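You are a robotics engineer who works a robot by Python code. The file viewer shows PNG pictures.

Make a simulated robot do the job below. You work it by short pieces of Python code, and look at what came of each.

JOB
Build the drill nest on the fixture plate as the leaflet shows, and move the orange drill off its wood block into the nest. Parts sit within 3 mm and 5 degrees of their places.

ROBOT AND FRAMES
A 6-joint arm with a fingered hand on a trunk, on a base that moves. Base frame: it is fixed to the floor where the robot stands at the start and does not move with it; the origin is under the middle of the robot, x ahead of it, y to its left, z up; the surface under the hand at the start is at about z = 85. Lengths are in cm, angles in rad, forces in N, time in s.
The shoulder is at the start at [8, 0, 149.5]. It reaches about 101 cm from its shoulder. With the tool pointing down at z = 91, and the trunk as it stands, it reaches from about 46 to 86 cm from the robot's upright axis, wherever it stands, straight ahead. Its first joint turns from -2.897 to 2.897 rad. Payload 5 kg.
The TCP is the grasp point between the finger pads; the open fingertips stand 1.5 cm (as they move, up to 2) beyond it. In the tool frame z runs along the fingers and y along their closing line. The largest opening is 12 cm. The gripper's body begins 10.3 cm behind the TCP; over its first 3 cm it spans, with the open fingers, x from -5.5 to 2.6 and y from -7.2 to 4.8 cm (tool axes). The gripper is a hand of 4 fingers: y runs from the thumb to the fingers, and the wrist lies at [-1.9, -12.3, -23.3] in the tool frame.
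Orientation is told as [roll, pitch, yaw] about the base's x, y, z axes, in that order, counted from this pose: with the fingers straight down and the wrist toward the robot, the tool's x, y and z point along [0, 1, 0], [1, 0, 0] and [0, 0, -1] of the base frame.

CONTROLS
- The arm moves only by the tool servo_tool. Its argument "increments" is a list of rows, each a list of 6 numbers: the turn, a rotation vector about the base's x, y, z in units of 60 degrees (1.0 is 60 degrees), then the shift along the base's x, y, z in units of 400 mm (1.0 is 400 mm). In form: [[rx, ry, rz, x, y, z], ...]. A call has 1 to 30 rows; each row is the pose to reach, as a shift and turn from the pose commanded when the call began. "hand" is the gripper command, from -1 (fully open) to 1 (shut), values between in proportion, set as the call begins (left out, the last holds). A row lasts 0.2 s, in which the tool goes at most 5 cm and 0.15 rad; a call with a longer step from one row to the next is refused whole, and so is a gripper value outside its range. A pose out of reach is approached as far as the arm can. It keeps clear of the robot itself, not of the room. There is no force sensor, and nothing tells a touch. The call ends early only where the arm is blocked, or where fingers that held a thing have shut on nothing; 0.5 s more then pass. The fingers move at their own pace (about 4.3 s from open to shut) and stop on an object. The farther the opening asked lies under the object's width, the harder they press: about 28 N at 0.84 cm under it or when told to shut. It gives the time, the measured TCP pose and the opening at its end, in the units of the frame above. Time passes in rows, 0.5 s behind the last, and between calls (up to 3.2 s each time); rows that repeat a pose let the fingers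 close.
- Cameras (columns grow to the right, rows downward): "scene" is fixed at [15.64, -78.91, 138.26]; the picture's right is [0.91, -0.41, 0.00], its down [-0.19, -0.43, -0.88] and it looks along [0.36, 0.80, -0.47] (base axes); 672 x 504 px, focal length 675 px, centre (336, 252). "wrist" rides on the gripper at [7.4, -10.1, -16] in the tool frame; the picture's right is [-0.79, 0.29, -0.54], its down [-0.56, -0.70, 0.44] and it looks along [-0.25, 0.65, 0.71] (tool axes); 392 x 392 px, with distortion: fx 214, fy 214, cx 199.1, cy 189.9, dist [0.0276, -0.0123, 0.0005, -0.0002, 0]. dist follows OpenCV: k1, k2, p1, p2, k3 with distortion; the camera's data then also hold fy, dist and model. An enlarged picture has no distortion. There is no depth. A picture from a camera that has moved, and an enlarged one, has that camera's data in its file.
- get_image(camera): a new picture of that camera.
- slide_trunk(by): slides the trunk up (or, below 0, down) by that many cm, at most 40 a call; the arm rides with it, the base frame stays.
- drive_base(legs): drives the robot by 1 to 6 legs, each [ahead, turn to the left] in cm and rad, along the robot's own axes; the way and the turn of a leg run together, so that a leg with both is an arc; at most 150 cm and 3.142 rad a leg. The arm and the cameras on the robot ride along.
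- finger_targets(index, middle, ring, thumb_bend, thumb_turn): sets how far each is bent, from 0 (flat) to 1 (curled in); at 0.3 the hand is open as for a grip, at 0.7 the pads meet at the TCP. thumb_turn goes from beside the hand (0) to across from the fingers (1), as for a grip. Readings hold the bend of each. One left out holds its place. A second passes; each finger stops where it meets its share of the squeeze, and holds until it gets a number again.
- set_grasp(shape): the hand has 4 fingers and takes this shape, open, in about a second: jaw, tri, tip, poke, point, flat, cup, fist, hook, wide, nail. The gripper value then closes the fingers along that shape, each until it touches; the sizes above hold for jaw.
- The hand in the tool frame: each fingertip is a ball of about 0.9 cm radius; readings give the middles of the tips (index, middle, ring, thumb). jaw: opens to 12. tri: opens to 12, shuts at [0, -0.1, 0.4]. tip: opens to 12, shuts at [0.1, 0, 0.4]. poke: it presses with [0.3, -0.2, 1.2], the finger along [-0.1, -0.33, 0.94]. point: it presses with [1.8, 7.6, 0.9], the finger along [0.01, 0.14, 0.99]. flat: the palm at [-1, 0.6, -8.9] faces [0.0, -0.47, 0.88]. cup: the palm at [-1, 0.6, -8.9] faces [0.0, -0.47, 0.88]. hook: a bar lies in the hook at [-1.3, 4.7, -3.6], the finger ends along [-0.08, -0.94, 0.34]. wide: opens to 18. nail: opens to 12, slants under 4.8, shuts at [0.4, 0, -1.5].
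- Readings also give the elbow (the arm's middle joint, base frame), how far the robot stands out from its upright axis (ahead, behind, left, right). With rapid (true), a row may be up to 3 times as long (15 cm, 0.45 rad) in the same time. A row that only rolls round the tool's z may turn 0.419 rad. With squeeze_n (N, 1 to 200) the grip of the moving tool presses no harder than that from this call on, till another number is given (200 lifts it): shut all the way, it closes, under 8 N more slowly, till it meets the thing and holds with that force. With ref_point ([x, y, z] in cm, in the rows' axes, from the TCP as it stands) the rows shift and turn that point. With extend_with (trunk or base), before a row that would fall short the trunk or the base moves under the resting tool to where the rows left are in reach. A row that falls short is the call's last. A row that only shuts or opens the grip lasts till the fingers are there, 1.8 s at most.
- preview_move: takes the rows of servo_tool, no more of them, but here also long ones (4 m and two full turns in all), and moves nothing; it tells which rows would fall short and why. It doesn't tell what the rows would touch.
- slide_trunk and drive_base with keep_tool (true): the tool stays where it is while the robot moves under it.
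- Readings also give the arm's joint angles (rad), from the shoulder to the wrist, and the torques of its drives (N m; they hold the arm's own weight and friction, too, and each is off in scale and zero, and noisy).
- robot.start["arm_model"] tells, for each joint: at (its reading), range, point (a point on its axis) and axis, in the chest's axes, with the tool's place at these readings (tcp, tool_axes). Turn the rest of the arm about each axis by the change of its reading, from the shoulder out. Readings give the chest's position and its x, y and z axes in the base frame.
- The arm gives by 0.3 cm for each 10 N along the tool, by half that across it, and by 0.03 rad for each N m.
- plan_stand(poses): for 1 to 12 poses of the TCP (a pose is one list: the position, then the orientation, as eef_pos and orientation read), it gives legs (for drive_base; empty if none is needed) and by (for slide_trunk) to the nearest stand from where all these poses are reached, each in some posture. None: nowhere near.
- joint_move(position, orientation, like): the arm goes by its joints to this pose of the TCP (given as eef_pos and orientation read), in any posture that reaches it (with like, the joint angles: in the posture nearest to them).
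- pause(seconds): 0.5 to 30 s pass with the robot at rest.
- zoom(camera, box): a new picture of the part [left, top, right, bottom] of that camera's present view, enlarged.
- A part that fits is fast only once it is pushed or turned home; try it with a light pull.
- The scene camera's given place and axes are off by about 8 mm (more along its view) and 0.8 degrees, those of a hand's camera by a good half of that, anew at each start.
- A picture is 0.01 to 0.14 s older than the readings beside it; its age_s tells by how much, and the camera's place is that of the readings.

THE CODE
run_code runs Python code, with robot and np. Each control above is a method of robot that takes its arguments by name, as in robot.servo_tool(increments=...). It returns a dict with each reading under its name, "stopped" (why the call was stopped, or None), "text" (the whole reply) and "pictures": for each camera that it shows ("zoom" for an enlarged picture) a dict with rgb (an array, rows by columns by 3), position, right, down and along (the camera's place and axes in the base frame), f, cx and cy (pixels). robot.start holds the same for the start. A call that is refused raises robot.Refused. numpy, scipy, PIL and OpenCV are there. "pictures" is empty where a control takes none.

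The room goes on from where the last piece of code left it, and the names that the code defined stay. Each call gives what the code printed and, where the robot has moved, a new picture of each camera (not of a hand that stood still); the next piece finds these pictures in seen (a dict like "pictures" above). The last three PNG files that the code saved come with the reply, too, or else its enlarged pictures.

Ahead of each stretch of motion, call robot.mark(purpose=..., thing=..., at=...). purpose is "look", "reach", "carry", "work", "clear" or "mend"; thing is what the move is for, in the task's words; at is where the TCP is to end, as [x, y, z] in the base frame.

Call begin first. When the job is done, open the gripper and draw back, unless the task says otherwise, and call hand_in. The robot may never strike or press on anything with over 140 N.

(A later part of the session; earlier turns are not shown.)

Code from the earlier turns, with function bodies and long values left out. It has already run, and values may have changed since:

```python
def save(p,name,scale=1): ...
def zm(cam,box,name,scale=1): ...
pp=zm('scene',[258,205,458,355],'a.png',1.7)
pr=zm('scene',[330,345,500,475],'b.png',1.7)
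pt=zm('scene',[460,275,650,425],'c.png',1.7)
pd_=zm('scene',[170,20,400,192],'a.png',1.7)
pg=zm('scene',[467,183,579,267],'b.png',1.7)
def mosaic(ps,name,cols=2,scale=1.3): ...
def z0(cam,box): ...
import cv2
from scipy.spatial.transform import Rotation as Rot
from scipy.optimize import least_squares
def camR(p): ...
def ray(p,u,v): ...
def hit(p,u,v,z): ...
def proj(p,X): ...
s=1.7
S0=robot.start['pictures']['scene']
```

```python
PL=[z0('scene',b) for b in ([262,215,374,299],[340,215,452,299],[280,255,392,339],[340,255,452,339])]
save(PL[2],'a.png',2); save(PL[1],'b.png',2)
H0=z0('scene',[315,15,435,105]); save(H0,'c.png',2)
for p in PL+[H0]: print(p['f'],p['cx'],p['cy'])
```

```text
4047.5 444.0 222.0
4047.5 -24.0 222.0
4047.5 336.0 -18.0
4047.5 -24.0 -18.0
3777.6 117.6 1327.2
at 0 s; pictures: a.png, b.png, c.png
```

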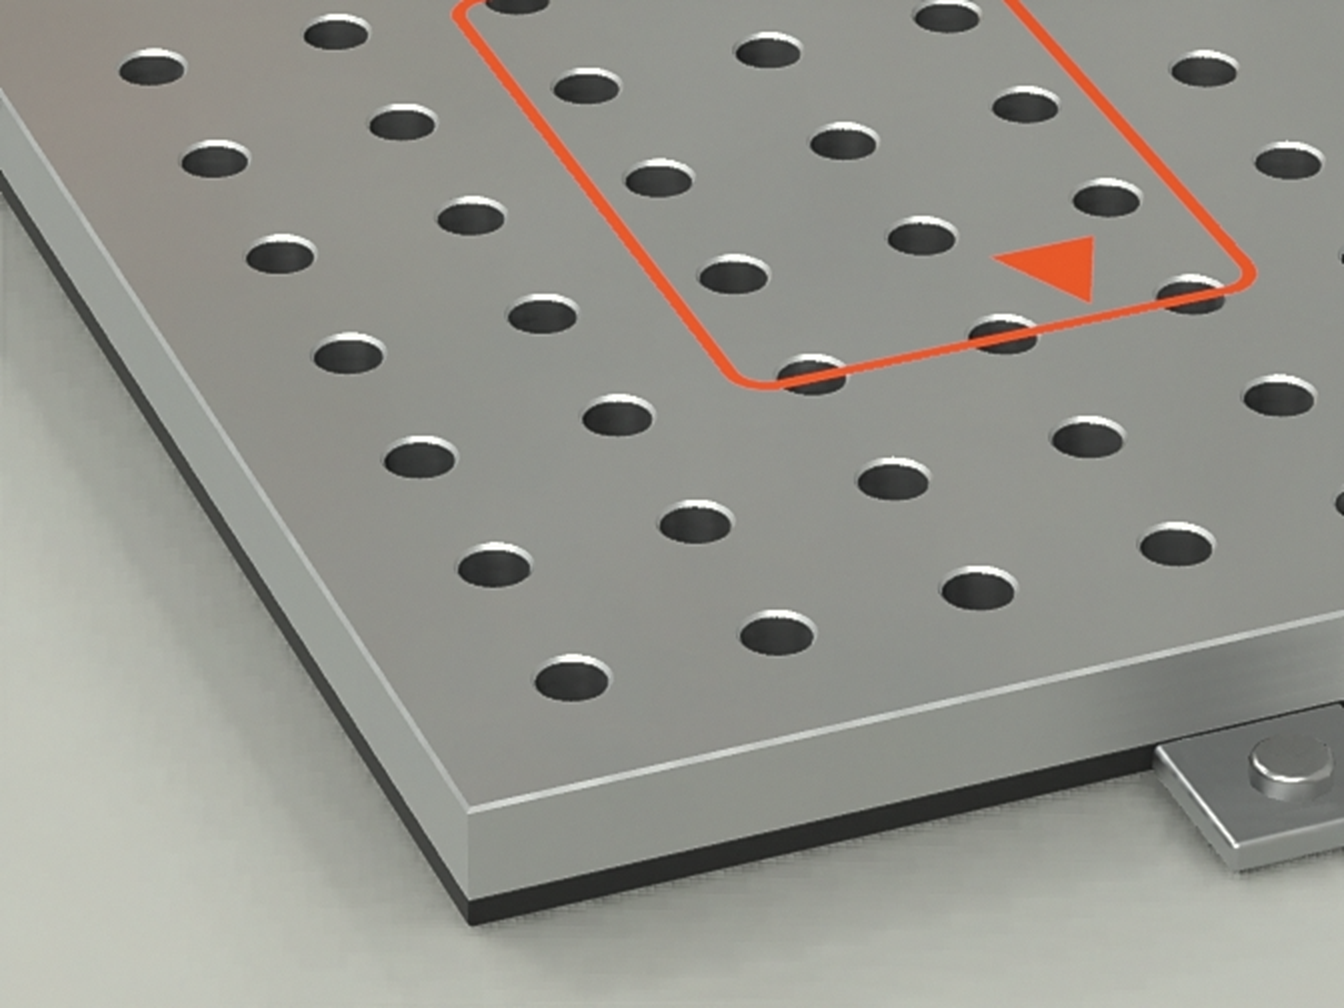

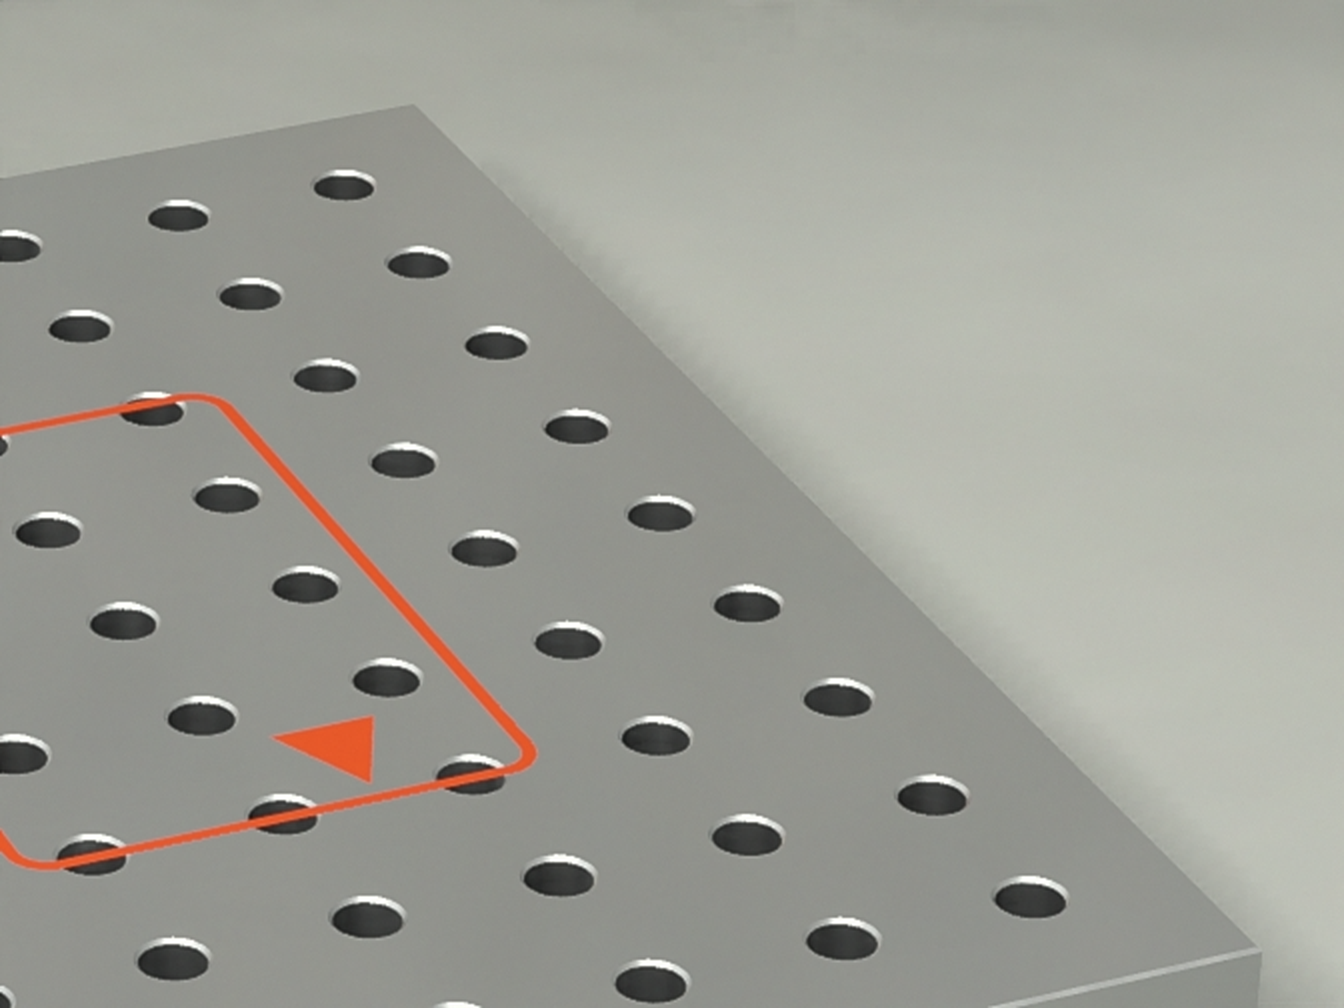

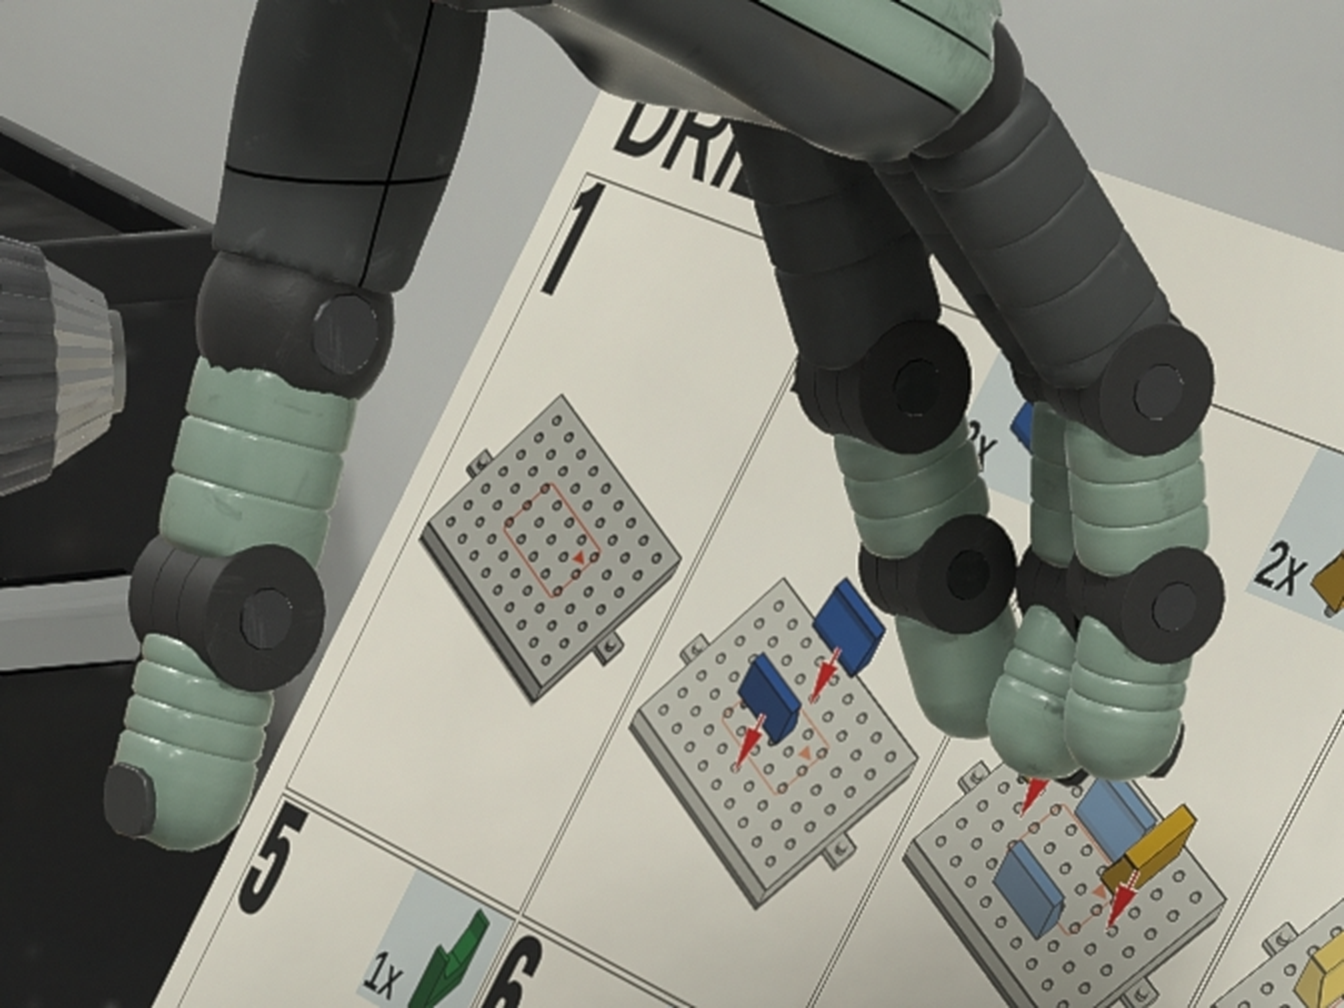

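```python
from scipy import ndimage as ndi
# pixel convention: continuous coords with pixel centre at +0.5 (cx=336 of 672)
src=np.array([[0,0],[6,0],[0,8],[6,8]],np.float32)
dst=np.array([[141,234],[631,144],[397,606],[958,483]],np.float32)/1.7
dstn=(dst-[pp['cx'],pp['cy']])/pp['f']
Hn=cv2.getPerspectiveTransform(src,dstn.astype(np.float32))
obs=[]
for p in PL:
    g=np.asarray(p['rgb']).astype(float); gr=g.mean(2)
    for r in range(9):
        for c in range(7):
            if r in(2,6) and c in(2,3,4): continue
            q=Hn@[c,r,1]; u,v=q[:2]/q[2]*p['f']+[p['cx'],p['cy']]
            if not(26<u<646 and 18<v<486): continue
            iu,iv=int(u),int(v); w=gr[iv-17:iv+18,iu-25:iu+26]; col=g[iv-17:iv+18,iu-25:iu+26]
            bg=np.median(w)
            m=(np.abs(w-bg)>30)&(np.abs(col[...,0]-col[...,2])<30)
            m=ndi.binary_fill_holes(ndi.binary_closing(m,iterations=2))
            l,n=ndi.label(m); k=l[19,25]
            if k==0: continue
            cy_,cx_=ndi.center_of_mass(l==k)
            obs.append((c,r,(iu-25+cx_+.5-p['cx'])/p['f'],(iv-17+cy_+.5-p['cy'])/p['f']))
obs=np.array(obs); HOBS=obs
P3=np.stack([(obs[:,0]-3)*2.5,(4-obs[:,1])*2.5,0*obs[:,0]],1)
ok,rv,tv=cv2.solvePnP(P3,np.ascontiguousarray(obs[:,2:4]),np.eye(3),None)
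def res(x):
    c=P3@Rot.from_rotvec(x[:3]).as_matrix().T+x[3:]
    return ((c[:,:2]/c[:,2:]-obs[:,2:4])*4047).ravel()
o=least_squares(res,np.r_[rv.ravel(),tv.ravel()]); print(len(obs),'rms',np.std(o.fun))
Rpc=Rot.from_rotvec(o.x[:3]).as_matrix(); tpc=o.x[3:]
Rn=camR(S0)
print('plate axes in base (nominal cam)\n',Rn@Rpc,'\neuler',Rot.from_matrix(Rn@Rpc).as_euler('xyz',degrees=True))
print('plate centre',S0['position']+Rn@tpc, np.linalg.norm(tpc))
R0=np.array([[0,1,0],[1,0,0],[0,0,-1.]]).T
def Rtool(o): return Rot.from_euler('xyz',o).as_matrix()@R0
st=robot.start
tips=np.array(st['eef_pos'])+np.array(st['fingertips'])@Rtool(st['orientation']).T
print(tips,proj(H0,tips)*2)
W0=z0('wrist',[140,292,290,392]); save(W0,'a.png',2.5); print({k:v for k,v in W0.items() if k!='rgb'})
```

```text
108 rms 0.08265369948514302
plate axes in base (nominal cam)
 [[ 0.999  0.048 -0.007]
 [-0.048  0.999 -0.014]
 [ 0.006  0.014  1.   ]] 
euler [ 0.826 -0.34  -2.768]
plate centre [54.322  1.196 88.461] 101.94749777481036
[[ 74.35  24.1  107.93]
 [ 74.46  21.99 107.81]
 [ 74.4   19.8  108.34]
 [ 60.7   23.39 108.16]] [[ 934.485  829.016]
 [1006.825  867.796]
 [1076.337  867.75 ]
 [ 156.586  921.32 ]]
{'position': array([ 57.45,  30.87, 124.06]), 'right': array([ 0.287, -0.79 ,  0.542]), 'down': array([-0.7  , -0.559, -0.444]), 'along': array([ 0.654, -0.252, -0.714]), 'f': 564.3, 'cx': 154.5, 'cy': -136.3, 'age_s': 0.043}
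at 0 s; pictures: a.png
```

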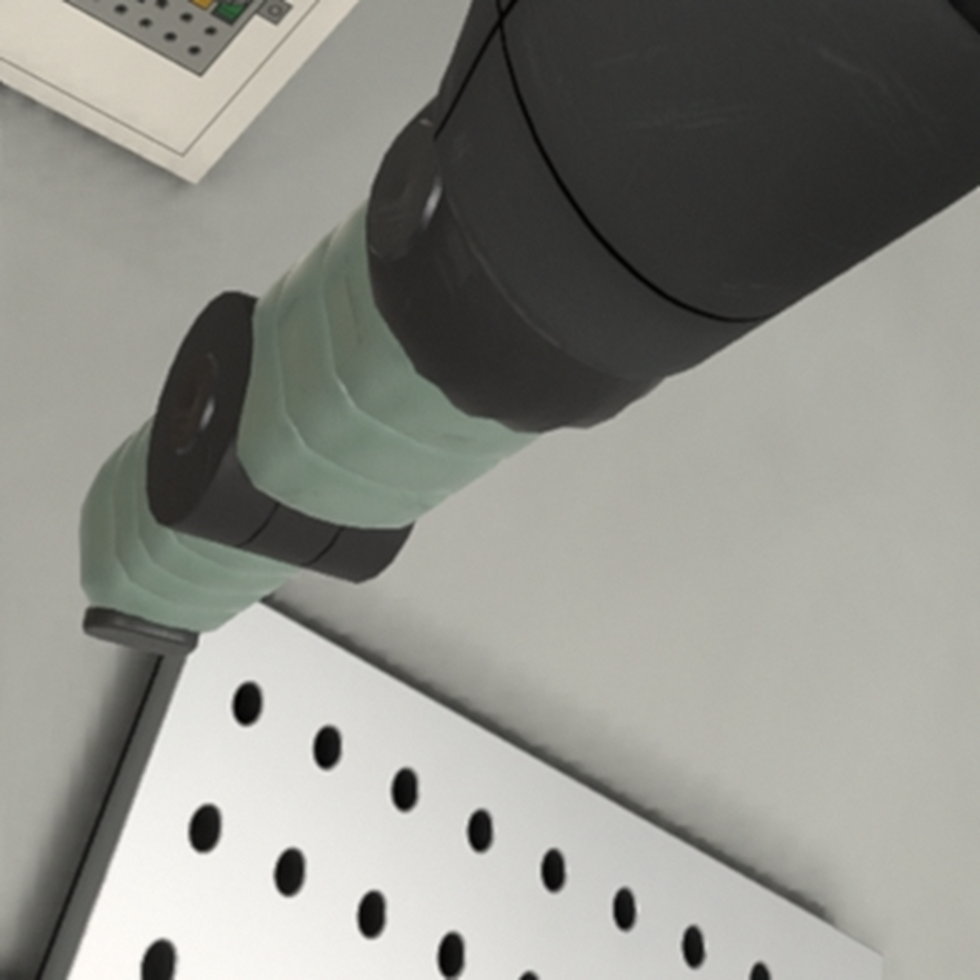

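```python
def Rz(a): return Rot.from_euler('z',a).as_matrix()
# scene cam in plate frame
Rcp=Rpc.T; Ccp=-Rpc.T@tpc
def nrm(p,u,v,s=1): return np.array([(u/s-p['cx'])/p['f'],(v/s-p['cy'])/p['f']])
def holeP(c,r): return np.array([(c-3)*2.5,(4-r)*2.5,0.])
Wst=robot.start['pictures']['wrist']
Rwt0=R0.T@camR(Wst); Cwt0=R0.T@(Wst['position']-np.array(st['eef_pos']))
print(Rwt0,Cwt0)
# observation lists
O_wh=[]  # wrist view of plate-frame points: (R_nom, C_nom, Xplate, normalized uv)
for (c,r),(u,v) in {(6,0):(247,703),(6,1):(327,747),(6,2):(405,789),(6,3):(480,830),(6,4):(553,870),(6,5):(625,908),(6,6):(693,946),(5,0):(205,828),(5,1):(290,872),(5,2):(372,914),(5,3):(451,955)}.items():
    O_wh.append((camR(W0),np.array(W0['position']),holeP(c,r),nrm(W0,u,v,2.5)))
O_st=[] # scene view of base-frame points
for X,(u,v) in zip(tips,[(972,682),(1046,720),(1121,722),(186,782)]):
    O_st.append((X,nrm(H0,u,v,2)))
def calres(x):
    Rp=Rz(x[3]); tp=x[:3]; Rc=Rp@Rcp; Cc=tp+Rp@Ccp
    r=[(Cc-S0['position'])/0.6, Rot.from_matrix(Rc@Rn.T).as_rotvec()/np.radians(.55), x[4:7]/0.3, x[7:10]/np.radians(.3)]
    for R_,C_,X,uv in O_wh:
        c=(R_@Rot.from_rotvec(x[7:10]).as_matrix()).T@(tp+Rp@X-C_-R_@x[4:7])
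        r.append((c[:2]/c[2]-uv)*c[2]/0.15)
    for X,uv in O_st:
        c=Rc.T@(X-Cc); r.append((c[:2]/c[2]-uv)*c[2]/0.2)
    return np.concatenate(r)
o=least_squares(calres,np.r_[54,1,86.5,-.05,np.zeros(6)]); CAL=o.x
print(CAL,np.sqrt(np.diag(np.linalg.inv(o.jac.T@o.jac))));print(o.fun)
def fixS(p):
    q=dict(p); Rp=Rz(CAL[3]); Rc=Rp@Rcp
    q['position']=CAL[:3]+Rp@Ccp; q['right'],q['down'],q['along']=Rc.T; return q
def inP(p):
    q=dict(p); q['position']=Ccp; q['right'],q['down'],q['along']=Rcp.T; return q
def vert(p,top,bot,zb,s):
    B=hit(p,bot[0]/s,bot[1]/s,zb); d=ray(p,top[0]/s,top[1]/s); o_=p['position']
    t=(B-o_)[:2]@d[:2]/(d[:2]@d[:2]); return B,o_+t*d
print('plate edge',vert(inP(PL[2]),(472,927),(470,810),0,2))
print('rack',vert(inP(pt),(947,707),(931,766),-1.5,1.7))
```

```text
[[-0.79  -0.559 -0.252]
 [ 0.287 -0.7    0.654]
 [-0.542  0.444  0.714]] [  7.52 -10.09 -15.74]
[53.602  0.831 86.722 -0.047  0.268 -0.177  0.097  0.003  0.003 -0.003] [0.188 0.279 0.12  0.004 0.234 0.252 0.247 0.004 0.004 0.005]
[-0.444  0.482 -0.598 -1.47   0.688  0.156  0.894 -0.588  0.324  0.599  0.499 -0.614 -0.044 -0.025  0.028 -0.095  0.017 -0.062  0.106 -0.078  0.148
 -0.137 -0.017 -0.054  0.152 -0.171 -0.069  0.107 -0.04   0.056  0.023  0.094  0.143  0.074  0.164  0.122  0.092  0.192 -0.253  0.007  0.456 -0.47 ]
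plate edge (array([ -9.481, -11.993,   0.   ]), array([ -9.479, -11.994,  -1.574]))
rack (array([ 16.863, -38.551,  -1.5  ]), array([ 16.867, -38.557,   0.027]))
at 0 s; pictures: none, as the robot has not moved
```

```python
PRp,PTp,PGp=inP(pr),inP(pt),inP(pg)
def show(nm,p,pts,s=1.7,z=0):
    print(nm)
    a=hit(p,*(np.array(pts['a'])/s),z); b=hit(p,*(np.array(pts['b'])/s),z); c=hit(p,*(np.array(pts['c'])/s),z)
    print(' a',a,'b',b,'c',c,'w',np.linalg.norm(b-a),'L',np.linalg.norm(c-a),'yaw',np.degrees(np.arctan2(*(c-a)[1::-1]))-90)
    n=(c-a)/np.linalg.norm(c-a); e=np.array([n[1],-n[0],0])
    for uv in pts['f']:
        d=ray(p,uv[0]/s,uv[1]/s); X=p['position']+d*((a-p['position'])@n)/(d@n)
        print('   prof',round((X-a)@e,2),round(X[2]-z,2))
show('b1',PRp,dict(a=(290,809),b=(423,769),c=(110,503),f=[(290,783),(356,695),(357,668),(429,647)]))
show('b2',PRp,dict(a=(644,700),b=(768,661),c=(441,410),f=[(646,675),(710,588),(712,562),(781,542)]))
show('y1',PRp,dict(a=(928,602),b=(1087,555),c=(720,338),f=[(931,577),(996,491),(999,466),(1106,432)]))
show('y2',PTp,dict(a=(357,836),b=(488,797),c=(161,619),f=[(359,815),(416,742),(419,722),(507,693)]))
show('post',PTp,dict(a=(666,745),b=(753,718),c=(449,537),f=[(673,703),(762,677)]))
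show('green',PGp,dict(a=(377,594),b=(735,602),c=(356,538),f=[(385,525),(745,534),(413,323),(438,323),(752,330),(778,330),(513,460),(638,463),(729,392)]),z=-1.5)
RK=[z0('scene',b) for b in ([335,383,447,467],[435,355,547,439],[505,325,617,409],[515,280,627,364])]
save(RK[2],'a.png',2); save(RK[3],'b.png',2); save(RK[0],'c.png',2)
```

```text
b1
 a [-13.313 -37.514   0.   ] b [-11.099 -37.532   0.   ] c [-13.347 -30.435   0.   ] w 2.2139117424752963 L 7.078478987501535 yaw 0.2752741669678329
   prof -0.02 0.55
   prof 1.03 1.96
   prof 1.02 2.51
   prof 2.22 2.49
b2
 a [ -7.291 -37.515   0.   ] b [ -5.09  -37.501   0.   ] c [ -7.329 -30.427   0.   ] w 2.201269563098424 L 7.0884017581651575 yaw 0.3014772218051718
   prof -0.0 0.53
   prof 1.0 1.97
   prof 1.0 2.51
   prof 2.21 2.49
y1
 a [ -2.08  -37.316   0.   ] b [  0.862 -37.352   0.   ] c [ -2.081 -30.564   0.   ] w 2.9416851871982095 L 6.751438004202608 yaw 0.006290342807048432
   prof -0.0 0.54
   prof 1.02 1.99
   prof 1.01 2.52
   prof 2.98 2.56
y2
 a [  3.955 -37.299   0.   ] b [  6.909 -37.327   0.   ] c [  3.937 -30.543   0.   ] w 2.954052793464232 L 6.756123498743716 yaw 0.15383506865106256
   prof -0.04 0.54
   prof 1.01 1.99
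   prof 0.99 2.48
   prof 2.96 2.54
post
 a [ 11.027 -37.391   0.   ] b [ 13.123 -37.385   0.   ] c [ 10.97  -30.507   0.   ] w 2.0959797714644766 L 6.883672209131232 yaw 0.48056441626411583
   prof -0.06 1.08
   prof 2.09 1.03
green
 a [28.041  0.777 -1.5  ] b [33.301 -1.607 -1.5  ] c [28.847  2.586 -1.5  ] w 5.775507060660571 L 1.980242740917188 yaw -24.01975193152505
   prof -0.02 1.27
   prof 5.77 1.23
   prof -0.01 4.9
   prof 0.38 4.91
   prof 5.35 4.89
   prof 5.76 4.89
   prof 1.88 2.49
   prof 3.88 2.48
   prof 5.15 3.78
at 0 s; pictures: a.png, b.png, c.png
```

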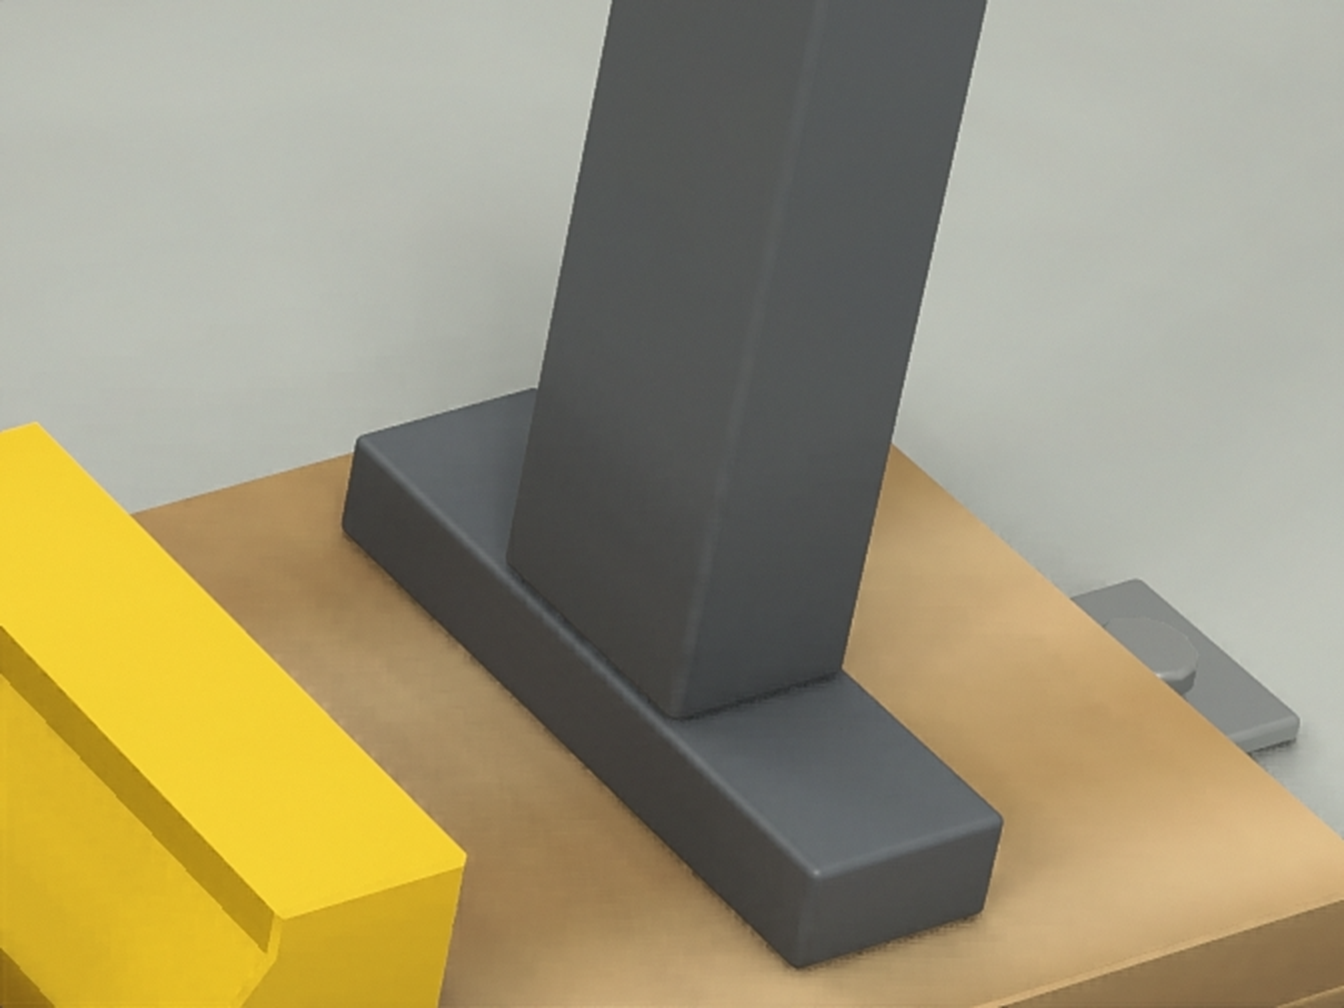

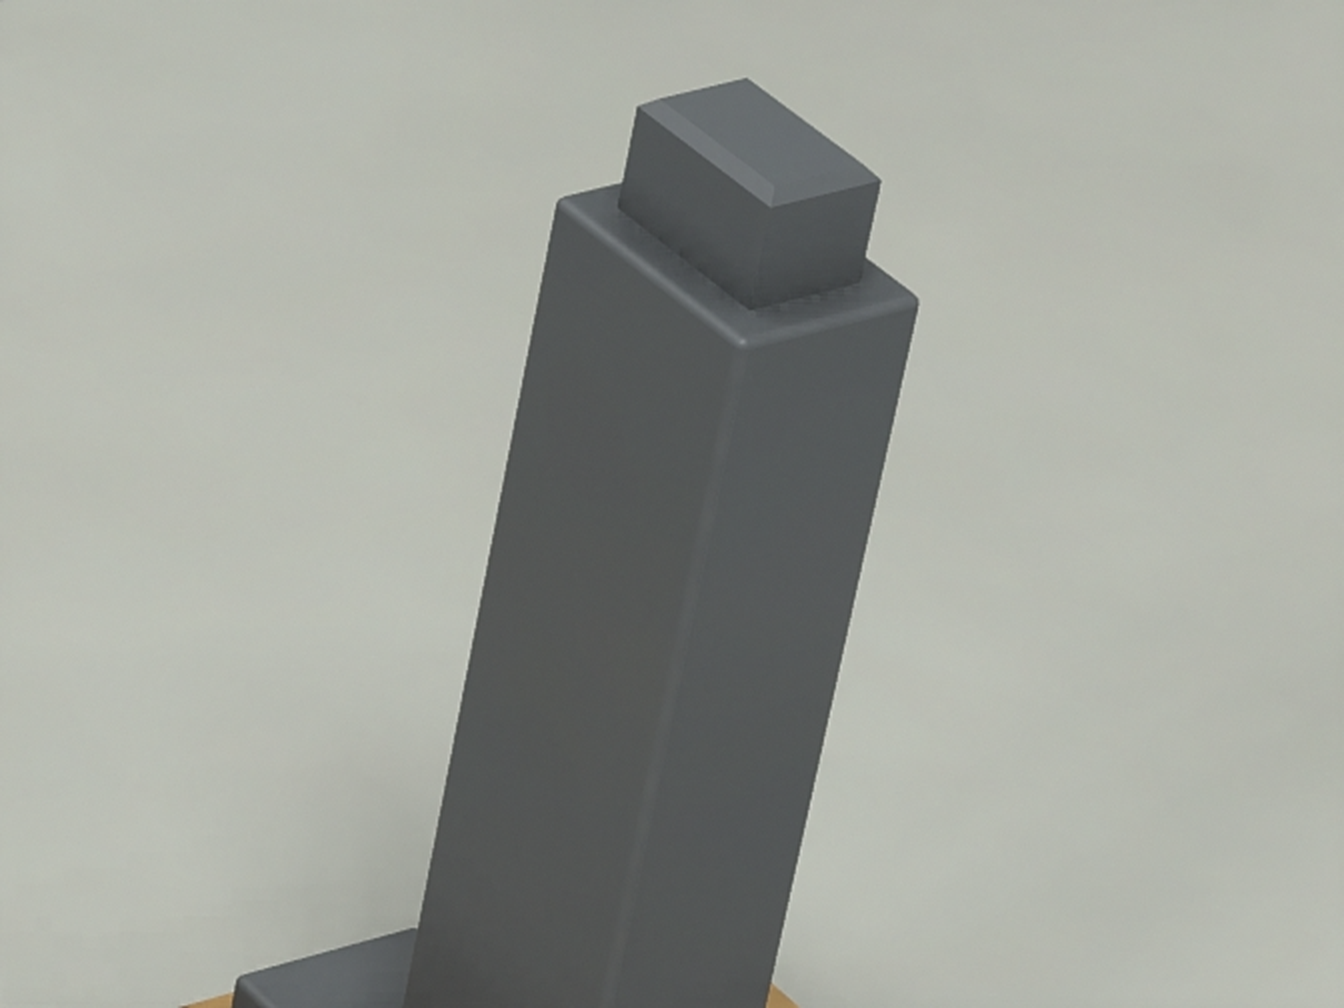

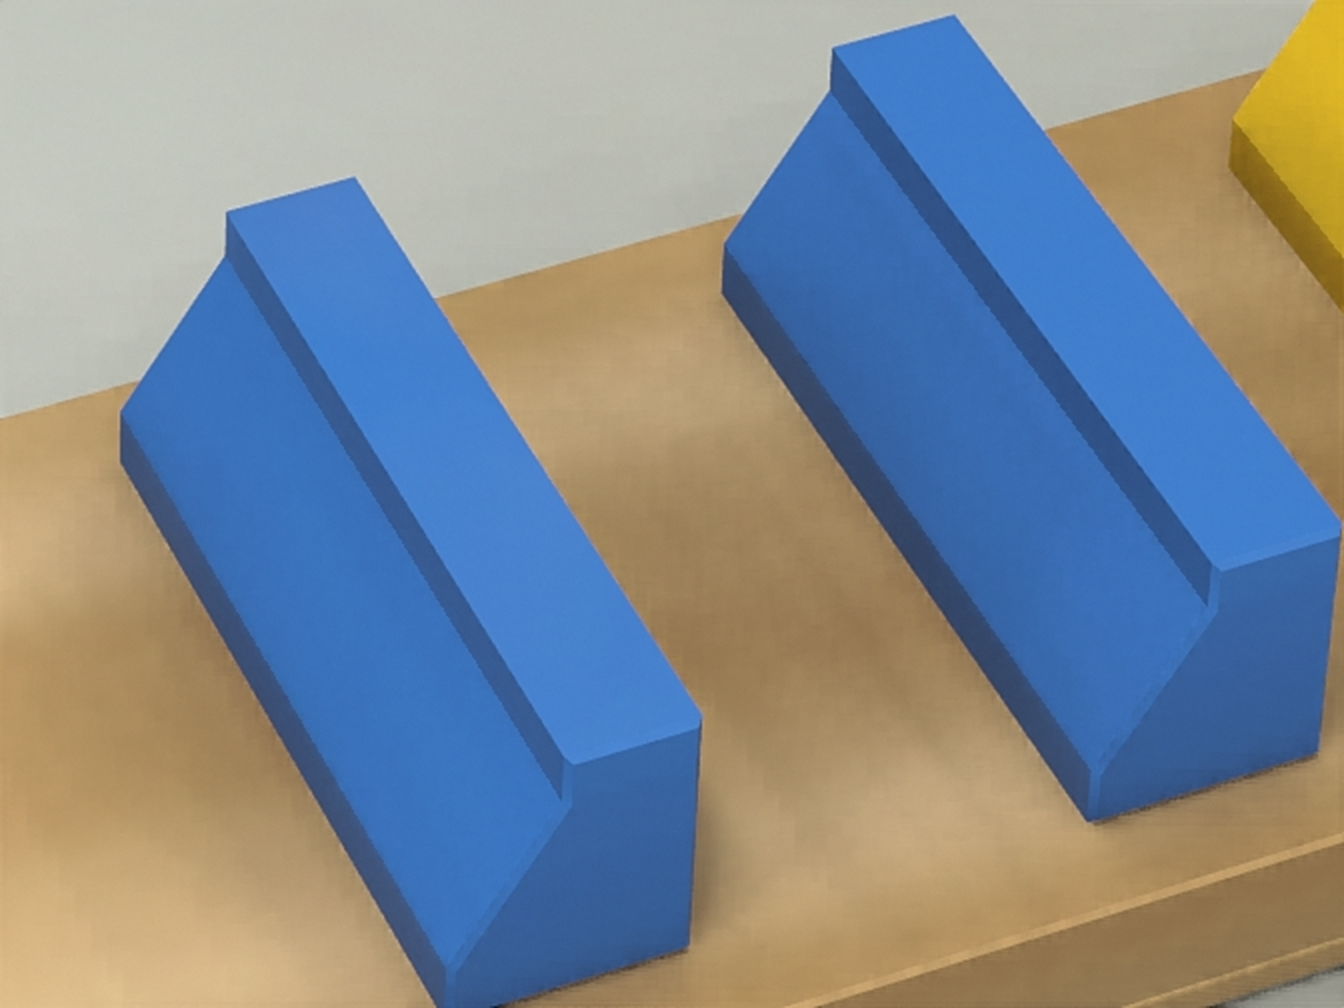

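```python
Hl=cv2.getPerspectiveTransform(np.float32([[356,217],[820,495],[135,508],[592,763]]),np.float32([[7.5,10],[7.5,-10],[-7.5,10],[-7.5,-10]]))
for nm,uv in dict(blueA=(487,341),blueB=(652,439),blueC=(312,562),blueD=(474,655),yelA=(334,323),yelB=(234,453),yelC=(720,549),yelD=(622,670),yelE=(657,513),postA=(737,556),postB=(782,582),postC=(630,679),postD=(677,707)).items():
    q=Hl@[*uv,1]; print(nm,q[:2]/q[2])
# post column
P3_=inP(RK[3]);P2_=inP(RK[2])
for uv in [(672,719),(842,672),(506,560)]: print('col base',hit(P2_,uv[0]/2,uv[1]/2,1.0))
def hity(p,u,v,y):
    d=ray(p,u,v); return p['position']+d*(y-p['position'][1])/d[1]
yb=hit(P2_,672/2,719/2,1.0)[1]
zt=hity(P3_,741/2,346/2,yb); print('shoulder',zt)
for uv in [(741,346),(919,299),(556,200),(750,309),(861,279),(618,208)]: print(hit(P3_,uv[0]/2,uv[1]/2,zt[2]))
print(vert(P3_,(772,208),(750,309),zt[2],2))
AM=st['arm_model']; q0=np.array(AM['at']); AX=np.array(AM['axis']); PT=np.array(AM['point']); RG=np.array(AM['range'])
def fk(q,chest=np.array([0,0,149.43]),pts=False):
    R=np.eye(3); t=np.zeros(3); P=[]
    for i in range(7):
        P.append(R@PT[i]+t+chest)
        if i==2: continue
        Ri=Rot.from_rotvec(AX[i]/np.linalg.norm(AX[i])*(q[i]-q0[i])).as_matrix()
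        t=t+R@(PT[i]-Ri@PT[i]); R=R@Ri
    X=R@np.array(AM['tcp'])+t+chest; Rt=R@np.array(AM['tool_axes']).T
    return (X,Rt,np.array(P)) if pts else (X,Rt)
J=[0,1,3,4,5,6]
def ik(X,Rt,qi,chest=np.array([0,0,149.43])):
    def f(v):
        q=np.zeros(7); q[J]=v; x,r=fk(q,chest); return np.r_[x-X,20*Rot.from_matrix(r@Rt.T).as_rotvec()]
    o=least_squares(f,np.clip(np.array(qi)[J],RG[J,0]+1e-3,RG[J,1]-1e-3),bounds=(RG[J,0],RG[J,1])); q=np.zeros(7); q[J]=o.x; return q,np.linalg.norm(o.fun)
def P2B(X): return CAL[:3]+np.asarray(X,float)@Rz(CAL[3]).T
def B2P(X): return (np.asarray(X,float)-CAL[:3])@Rz(CAL[3])
for nm,X in dict(b1=(-12,-34,2),b2=(-6,-34,2),y2=(6,-34,2),pl1=(5,0,2),pl2=(-5,0,2)).items():
    print(nm,P2B(X))
    for sg in(1,-1):
        q=q0
        for a in range(0,91,10):
            q,e=ik(P2B(X),Rtool([0,0,np.radians(sg*a)+CAL[3]]),q)
            if a==90 or (a==0 and sg==1): print('  ',sg*a,q,round(e,2),'elbow',fk(q,pts=True)[2][3],'wr',fk(q,pts=True)[2][5])
```

```text
blueA [5.918 3.511]
blueB [ 5.922 -3.615]
blueC [-5.797  3.528]
blueD [-5.87 -3.6 ]
yelA [3.377 8.322]
yelB [-3.379  8.33 ]
yelC [ 3.403 -8.371]
yelD [-3.237 -8.495]
yelE [ 3.367 -5.579]
postA [ 3.513 -9.062]
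postB [  3.529 -11.091]
postC [-3.407 -8.973]
postD [ -3.456 -11.152]
col base [ 11.248 -35.015   1.   ]
col base [ 13.191 -35.05    1.   ]
col base [ 11.257 -32.485   1.   ]
shoulder [ 11.257 -35.015  11.337]
[ 11.257 -35.015  11.337]
[ 13.229 -34.987  11.337]
[ 11.264 -32.452  11.337]
[ 11.721 -34.563  11.337]
[ 12.966 -34.533  11.337]
[ 11.702 -32.77   11.337]
(array([ 11.721, -34.563,  11.337]), array([ 11.728, -34.569,  12.406]))
b1 [ 40.026 -32.571  88.722]
   0 [ 1.046  0.032  0.     1.745  0.538 -1.414 -0.985] 0.0 elbow [ 10.582  -4.468 108.868] wr [ 27.657 -33.935 112.028]
   90 [ 0.93   0.484  0.     1.07   0.452 -2.007 -2.331] 1.97 elbow [ 21.364 -17.935 115.199] wr [ 41.635 -45.122 110.751]
   -90 [ 0.582 -0.029  0.     1.813 -0.549 -1.439  1.012] 0.0 elbow [ 10.233  -1.478 108.629] wr [ 38.655 -20.198 112.025]
b2 [ 46.019 -32.852  88.722]
   0 [ 0.927  0.119  0.     1.641  0.497 -1.342 -0.891] 0.0 elbow [ 13.188  -6.928 109.468] wr [ 33.65  -34.215 112.027]
   90 [ 0.854  0.604  0.     0.901  0.467 -1.962 -2.299] 0.0 elbow [ 25.279 -19.842 118.129] wr [ 47.387 -45.217 112.031]
   -90 [ 0.509  0.099  0.     1.664 -0.573 -1.46   1.084] 0.0 elbow [ 14.883  -3.851 109.31 ] wr [ 44.649 -20.479 112.025]
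y2 [ 58.006 -33.413  88.722]
   0 [ 0.746  0.335  0.     1.342  0.43  -1.188 -0.761] 0.0 elbow [ 20.514 -11.568 112.262] wr [ 45.637 -34.776 112.027]
   90 [ 0.726  0.974  0.     0.208  0.485 -1.542 -2.349] 1.96 elbow [ 34.801 -23.816 129.766] wr [ 57.221 -43.729 113.314]
   -90 [ 0.408  0.383  0.     1.269 -0.606 -1.423  1.23 ] 0.0 elbow [ 25.258  -7.47  113.125] wr [ 56.635 -21.04  112.025]
pl1 [58.597  0.597 88.722]
   0 [ 0.02   0.008  0.     1.772 -0.018 -1.134  0.029] 0.0 elbow [ 12.185  -0.088 108.757] wr [ 46.225  -0.769 112.025]
   90 [ 0.223  0.391  0.     1.256  0.644 -1.738 -1.665] 0.0 elbow [ 26.626  -4.222 113.279] wr [ 59.962 -11.769 112.03 ]
   -90 [-0.258  0.326  0.     1.355 -0.638 -1.842  1.75 ] 0.0 elbow [ 24.15    4.253 112.112] wr [ 57.224  12.968 112.026]
pl2 [48.608  1.064 88.722]
   0 [ 0.01  -0.237  0.     2.011 -0.024 -1.129  0.039] 0.0 elbow [  2.172   0.057 108.957] wr [ 36.235  -0.301 112.025]
   90 [ 0.263  0.136  0.     1.618  0.657 -1.847 -1.632] 0.0 elbow [ 17.027  -2.435 109.626] wr [ 49.973 -11.302 112.03 ]
   -90 [-0.33   0.087  0.     1.679 -0.647 -1.952  1.756] 0.0 elbow [ 14.986   2.391 109.216] wr [ 47.234  13.435 112.026]
at 0 s; pictures: none, as the robot has not moved
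```

```python
from scipy.spatial.transform import Slerp
CMD=dict(p=np.array([67.5,23.38,108.15]),R=Rtool([0,0,0]))
LOG=[]
def RY(deg): return Rz(CAL[3]+np.radians(deg))@R0
def hcmd(w): return float(np.clip(1-w/6,-1,1))
def rows_of(poses):
    return [list(map(float,np.r_[Rot.from_matrix(R@CMD['R'].T).as_rotvec()/np.radians(60),(p-CMD['p'])/40])) for p,R in poses]
def path(wps,v=4.0,w=0.125,blend=2,ease=True):
    """wps: list of (pos,R[,v]); piecewise-linear in time, smoothed by a moving average so that corners flow"""
    P=[CMD['p']];Rs=[CMD['R']];T=[0]
    for wp in wps:
        vv=wp[2] if len(wp)>2 else v
        dt=max(np.linalg.norm(wp[0]-P[-1])/vv,Rot.from_matrix(wp[1]@Rs[-1].T).magnitude()/w,1e-3)
        P.append(np.array(wp[0],float));Rs.append(wp[1]);T.append(T[-1]+dt)
    T=np.array(T);P=np.array(P);sl=Slerp(T,Rot.from_matrix(np.array(Rs)))
    n=max(1,int(np.ceil(T[-1]+blend-1e-6))); out=[]
    for k in range(1,n+1):
        t=k*(T[-1]+blend)/n; ts=np.clip(np.linspace(t-blend,t,15),0,T[-1])
        out.append((np.array([np.interp(ts,T,P[:,i]).mean() for i in range(3)]),sl(ts).mean().as_matrix()))
    return out
def brief(r):
    global LAST
    LAST=r; LOG.append((dict(CMD),{k:v for k,v in r.items() if k not in('pictures',)}))
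    print('t',r['clock'],'stopped',r['stopped'],'pos',r['eef_pos'],'cmd',CMD['p'],'ori',r['orientation'],'rot err',Rot.from_matrix(Rtool(r['orientation'])@CMD['R'].T).as_rotvec(),'gap',r['finger_gap'])
    print('  tips',r['fingertips'],'bend',r['bend']); print('  q',r['joint angles'],'tau',r['joint torques'],'chest',r['chest position'],'fk',fk(np.array(r['joint angles']),np.array([0,0,r['chest position'][2]]))[0])
def go(poses,**kw):
    assert len(poses)<=30,len(poses)
    r=robot.servo_tool(increments=rows_of(poses),**kw)
    CMD['p'],CMD['R']=np.array(poses[-1][0]),poses[-1][1]
    if r['stopped']: print(r['text'])
    brief(r); return r
def prev(poses):
    r=robot.preview_move(increments=rows_of(poses)); print(len(poses),r['text'][:600])
def mark(purpose,thing,at): robot.mark(purpose=purpose,thing=thing,at=[round(float(a),1) for a in at])
RACK=dict(b1=np.array([-11.98,-33.97,0]),b2=np.array([-5.96,-33.97,0]),y1=np.array([0.02,-33.95,0]),y2=np.array([6.04,-33.93,0]),post=np.array([12.05,-33.94,0]))
hov=P2B(RACK['b1']+[0.07,0,5.5])
ps=path([(hov+[1,2,5],RY(-90)),(hov,RY(-90),2.5)],v=4.5,blend=3)
prev(ps)
prev([(P2B(RACK['y1']+[0,0,10]),RY(90)),(P2B(RACK['y1']+[0,0,2]),RY(90))])
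```

```text
19 every row is in reach
fingertips at the last pose, as now bent (base frame): [[40.6, -39.4, 91.9], [38.4, -39.4, 91.8], [36.2, -39.3, 92.3], [40.5, -25.6, 92.1]]
2 would fall short: row 1 (row 1: joint 5 at its end (1 is at the shoulder); short by 10.1 cm and 0.244 rad; another posture of the arm reaches the last pose; with extend_with the robot looks for a place from which the rows are in reach)
fingertips at the last pose, as now bent (base frame): [[51.6, -26.2, 88.4], [53.8, -26.2, 88.3], [56.0, -26.3, 88.8], [51.8, -40.0, 88.6]]
at 0 s; pictures: scene, wrist
```

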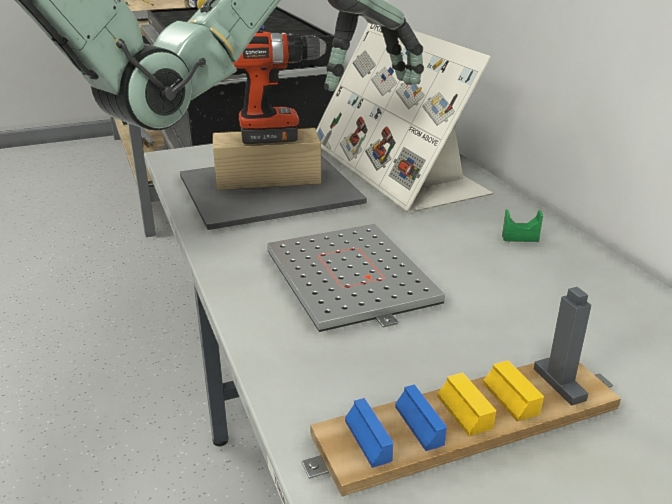

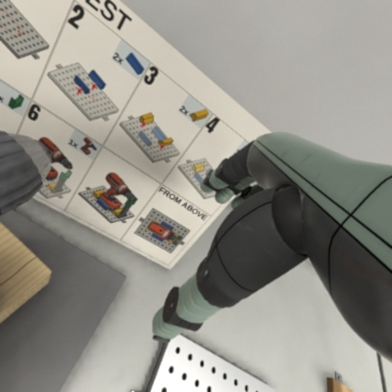

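```python
def RYL(deg,lean=0,pitch=0): return RY(deg)@Rot.from_euler('y',lean,degrees=True).as_matrix()@Rot.from_euler('x',pitch,degrees=True).as_matrix()
QS={90:np.array([.7,.6,0,.9,.5,-1.8,-2.1]),-90:np.array([.3,.2,0,1.5,-.6,-1.5,1.3]),0:np.array([.3,0.1,0,1.7,.1,-1.2,-.2])}
def chk(nm,X,yaw,lean=0,dz=0,zs=(2,7)):
    for z in zs:
        ch=np.array([0,0,149.43+dz])
        q,e=ik(P2B([X[0],X[1],z]),RYL(yaw,lean),QS[min(QS,key=lambda k:abs(k-yaw))],ch)
        print(nm,'yaw',yaw,'lean',lean,'dz',dz,'z',z,q,round(e,2),fk(q,ch,True)[2][3])
for lean in(-20,-10,0,10,20):
    chk('y1',RACK['y1'],90,lean)
for dz in (-5,3,6): chk('y1',RACK['y1'],90,0,dz)
chk('pl1',(5,0),-90);chk('pl2',(-5,0),90);chk('y2',RACK['y2'],-90)
chk('post',RACK['post'],0,zs=(9,14));chk('post',RACK['post'],-90,zs=(9,14));chk('postpl',(0,-10),-90,zs=(9,14));chk('postpl',(0,-10),0,zs=(9,20))
chk('green',(31,0.5),-24,zs=(1,10))
```

```text
y1 yaw 90 lean -20 dz 0 z 2 [ 0.879  0.556  0.     0.963  0.672 -1.795 -2.46 ] 0.0 [ 23.801 -19.086 116.902]
y1 yaw 90 lean -20 dz 0 z 7 [ 0.879  0.542  0.     1.134  0.701 -1.916 -2.357] 0.0 [ 23.506 -18.73  116.555]
y1 yaw 90 lean -10 dz 0 z 2 [ 0.831  0.657  0.     0.804  0.57  -1.812 -2.374] 0.0 [ 26.832 -20.627 119.565]
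y1 yaw 90 lean -10 dz 0 z 7 [ 0.831  0.631  0.     1.     0.6   -1.953 -2.276] 0.0 [ 26.296 -20.04  118.841]
y1 yaw 90 lean 0 dz 0 z 2 [ 0.786  0.819  0.     0.494  0.47  -1.76  -2.327] 0.0 [ 30.876 -22.904 124.446]
y1 yaw 90 lean 0 dz 0 z 7 [ 0.786  0.744  0.     0.791  0.501 -1.957 -2.219] 0.0 [ 29.494 -21.521 122.1  ]
y1 yaw 90 lean 10 dz 0 z 2 [ 0.745  0.96   0.     0.208  0.383 -1.664 -2.272] 1.33 [ 34.133 -24.131 129.258]
y1 yaw 90 lean 10 dz 0 z 7 [ 0.745  0.965  0.     0.327  0.395 -1.831 -2.215] 0.0 [ 34.199 -24.2   129.426]
y1 yaw 90 lean 20 dz 0 z 2 [ 0.711  0.966  0.     0.208  0.315 -1.694 -2.165] 3.31 [ 35.045 -23.29  129.473]
y1 yaw 90 lean 20 dz 0 z 7 [ 0.711  1.023  0.     0.208  0.321 -1.803 -2.137] 1.91 [ 35.859 -24.001 131.541]
y1 yaw 90 lean 0 dz -5 z 2 [ 0.786  0.744  0.     0.791  0.501 -1.957 -2.219] 0.0 [ 29.494 -21.521 117.1  ]
y1 yaw 90 lean 0 dz -5 z 7 [ 0.785  0.822  0.     0.744  0.525 -2.007 -2.175] 2.02 [ 30.942 -22.943 119.542]
y1 yaw 90 lean 0 dz 3 z 2 [ 0.785  0.914  0.     0.208  0.46  -1.57  -2.416] 0.48 [ 32.457 -24.467 130.626]
y1 yaw 90 lean 0 dz 3 z 7 [ 0.786  0.775  0.     0.642  0.481 -1.853 -2.278] 0.0 [ 30.085 -22.112 126.059]
y1 yaw 90 lean 0 dz 6 z 2 [ 0.784  0.878  0.     0.208  0.46  -1.498 -2.437] 1.49 [ 31.916 -23.868 132.398]
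y1 yaw 90 lean 0 dz 6 z 7 [ 0.786  0.862  0.     0.373  0.464 -1.69  -2.362] 0.0 [ 31.626 -23.655 131.884]
pl1 yaw -90 lean 0 dz 0 z 2 [-0.258  0.326  0.     1.355 -0.638 -1.842  1.75 ] 0.0 [ 24.15    4.253 112.112]
pl1 yaw -90 lean 0 dz 0 z 7 [-0.258  0.335  0.     1.489 -0.668 -1.955  1.658] 0.0 [ 24.472   4.338 112.263]
pl2 yaw 90 lean 0 dz 0 z 2 [ 0.263  0.136  0.     1.618  0.657 -1.847 -1.632] 0.0 [ 17.027  -2.435 109.626]
pl2 yaw 90 lean 0 dz 0 z 7 [ 0.263  0.153  0.     1.744  0.688 -1.959 -1.538] 0.0 [ 17.692  -2.614 109.794]
y2 yaw -90 lean 0 dz 0 z 2 [ 0.407  0.384  0.     1.268 -0.606 -1.423  1.232] 0.0 [ 25.281  -7.45  113.131]
y2 yaw -90 lean 0 dz 0 z 7 [ 0.407  0.389  0.     1.406 -0.599 -1.542  1.15 ] 0.0 [ 25.459  -7.526 113.232]
post yaw 0 lean 0 dz 0 z 9 [ 0.675  0.474  0.     1.329  0.379 -1.276 -0.641] 0.0 [ 25.176 -13.767 114.972]
post yaw 0 lean 0 dz 0 z 14 [ 0.675  0.498  0.     1.437  0.367 -1.4   -0.591] 0.0 [ 25.827 -14.288 115.519]
post yaw -90 lean 0 dz 0 z 9 [ 0.371  0.549  0.     1.202 -0.608 -1.526  1.204] 0.0 [ 30.874  -8.898 116.73 ]
post yaw -90 lean 0 dz 0 z 14 [ 0.371  0.568  0.     1.317 -0.609 -1.635  1.128] 0.0 [ 31.444  -9.12  117.198]
postpl yaw -90 lean 0 dz 0 z 9 [-0.073  0.175  0.     1.776 -0.696 -1.942  1.426] 0.0 [ 18.856   0.794 110.019]
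postpl yaw -90 lean 0 dz 0 z 14 [-0.074  0.193  0.     1.89  -0.735 -2.007  1.33 ] 0.83 [ 19.564   0.854 110.223]
postpl yaw 0 lean 0 dz 0 z 9 [ 0.311 -0.049  0.     2.044  0.161 -1.368 -0.245] 0.0 [  9.752  -0.568 108.583]
postpl yaw 0 lean 0 dz 0 z 20 [ 0.311  0.084  0.     2.254  0.159 -1.708 -0.191] 0.0 [ 14.933  -2.231 109.196]
green yaw -24 lean 0 dz 0 z 1 [-0.056  0.939  0.     0.208 -0.53  -0.631  0.871] 0.22 [ 43.085   1.959 128.533]
green yaw -24 lean 0 dz 0 z 10 [-0.057  0.755  0.     0.858 -0.351 -1.062  0.607] 0.0 [ 38.67    1.733 122.451]
at 0 s; pictures: none, as the robot has not moved
```

```python
mark('reach','first blue rail',P2B(RACK['b1']+[0.07,0,1.9]))
r=robot.set_grasp(shape='tip'); brief(r)
hov=P2B(RACK['b1']+[0.07,0,5.5])
r=go(path([(hov+[1,2,4],RY(-90)),(hov,RY(-90),2.5)],v=4.5,blend=3),hand=hcmd(9.5))
print({k:v for k,v in r['pictures']['wrist'].items() if k!='rgb'} if r['pictures'] else None)
```

```text
t 0.9 stopped None pos [67.53, 23.36, 108.34] cmd [ 67.5   23.38 108.15] ori [0.0, 0.0, 0.0] rot err [0. 0. 0.] gap 11.6
  tips [[-0.02, 6.38, 0.4], [-1.23, -0.44, -5.03], [-3.35, -0.86, -6.28], [0.04, -7.01, 0.17]] bend [0.32, 0.9, 0.94, 0.3, 0.97]
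  q [-0.426, 0.471, 0.0, 1.717, -0.251, -1.587, 0.344] tau [-0.63, 21.33, 0.68, 10.68, 0.03, 1.23, -0.29] chest [-0.06, 0.05, 149.43] fk [ 67.502  23.374 108.117]
t 5.2 stopped None pos [40.15, -32.6, 92.28] cmd [ 40.117 -32.545  92.222] ori [0.002, 0.001, -1.618] rot err [ 0.001 -0.002 -0.   ] gap 9.34
  tips [[0.07, 5.58, 0.49], [-1.19, -0.34, -5.45], [-3.31, -0.77, -6.46], [0.04, -5.75, 0.39]] bend [0.38, 0.93, 0.95, 0.39, 0.99]
  q [0.581, -0.016, 0.0, 1.901, -0.545, -1.524, 0.962] tau [-1.04, 9.61, 0.48, 11.33, -0.74, 0.86, -0.18] chest [-0.05, 0.01, 149.43] fk [ 40.117 -32.565  92.207]
None
at 5 s; pictures: scene, wrist
```

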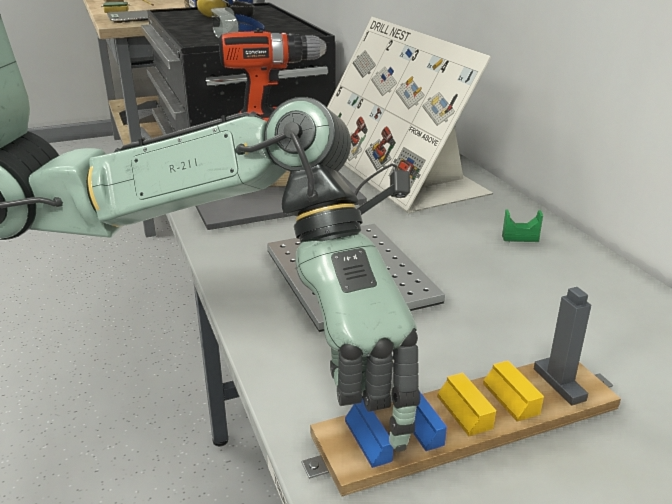

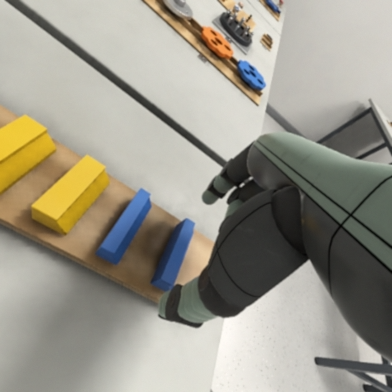

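```python
def prism(prof,L):
    n=len(prof); V=[(x,-L/2,z) for x,z in prof]+[(x,L/2,z) for x,z in prof]
    E=[(i,(i+1)%n) for i in range(n)]+[(n+i,n+(i+1)%n) for i in range(n)]+[(i,n+i) for i in range(n)]
    return dict(V=np.array(V,float),E=E,prof=np.array(prof,float),L=L)
def boxm(w,L,z0_,z1): return prism([(-w/2,z0_),(w/2,z0_),(w/2,z1),(-w/2,z1)],L)
def rail(toe,L): return [prism([(-toe,0),(.87,0),(.87,2.5),(-toe+1,2.5),(-toe+1,1.97),(-toe,.53)],L)]
MOD=dict(blue=rail(1.35,7.08),yellow=rail(2.1,6.76),
  post=[boxm(2.1,6.9,0,1.1),boxm(2.0,2.6,1.1,11.5),boxm(1.22,1.8,11.5,12.58)],
  green=[prism([(-2.89,0),(2.89,0),(2.89,4.9),(2.49,4.9),(2.26,3.78),(1,2.49),(-1,2.49),(-2.26,3.78),(-2.49,4.9),(-2.89,4.9)],2.0)])
from matplotlib.path import Path as MPath
def inside(m,X):
    r=np.zeros(len(X),bool)
    for s_ in m: r|=MPath(s_['prof']).contains_points(X[:,[0,2]])&(np.abs(X[:,1])<s_['L']/2)
    return r
```

```text
Traceback (most recent call last):
  File "code15", line 10, in <module>
    from matplotlib.path import Path as MPath
ModuleNotFoundError: No module named 'matplotlib'
at 5 s; pictures: none, as the robot has not moved
```

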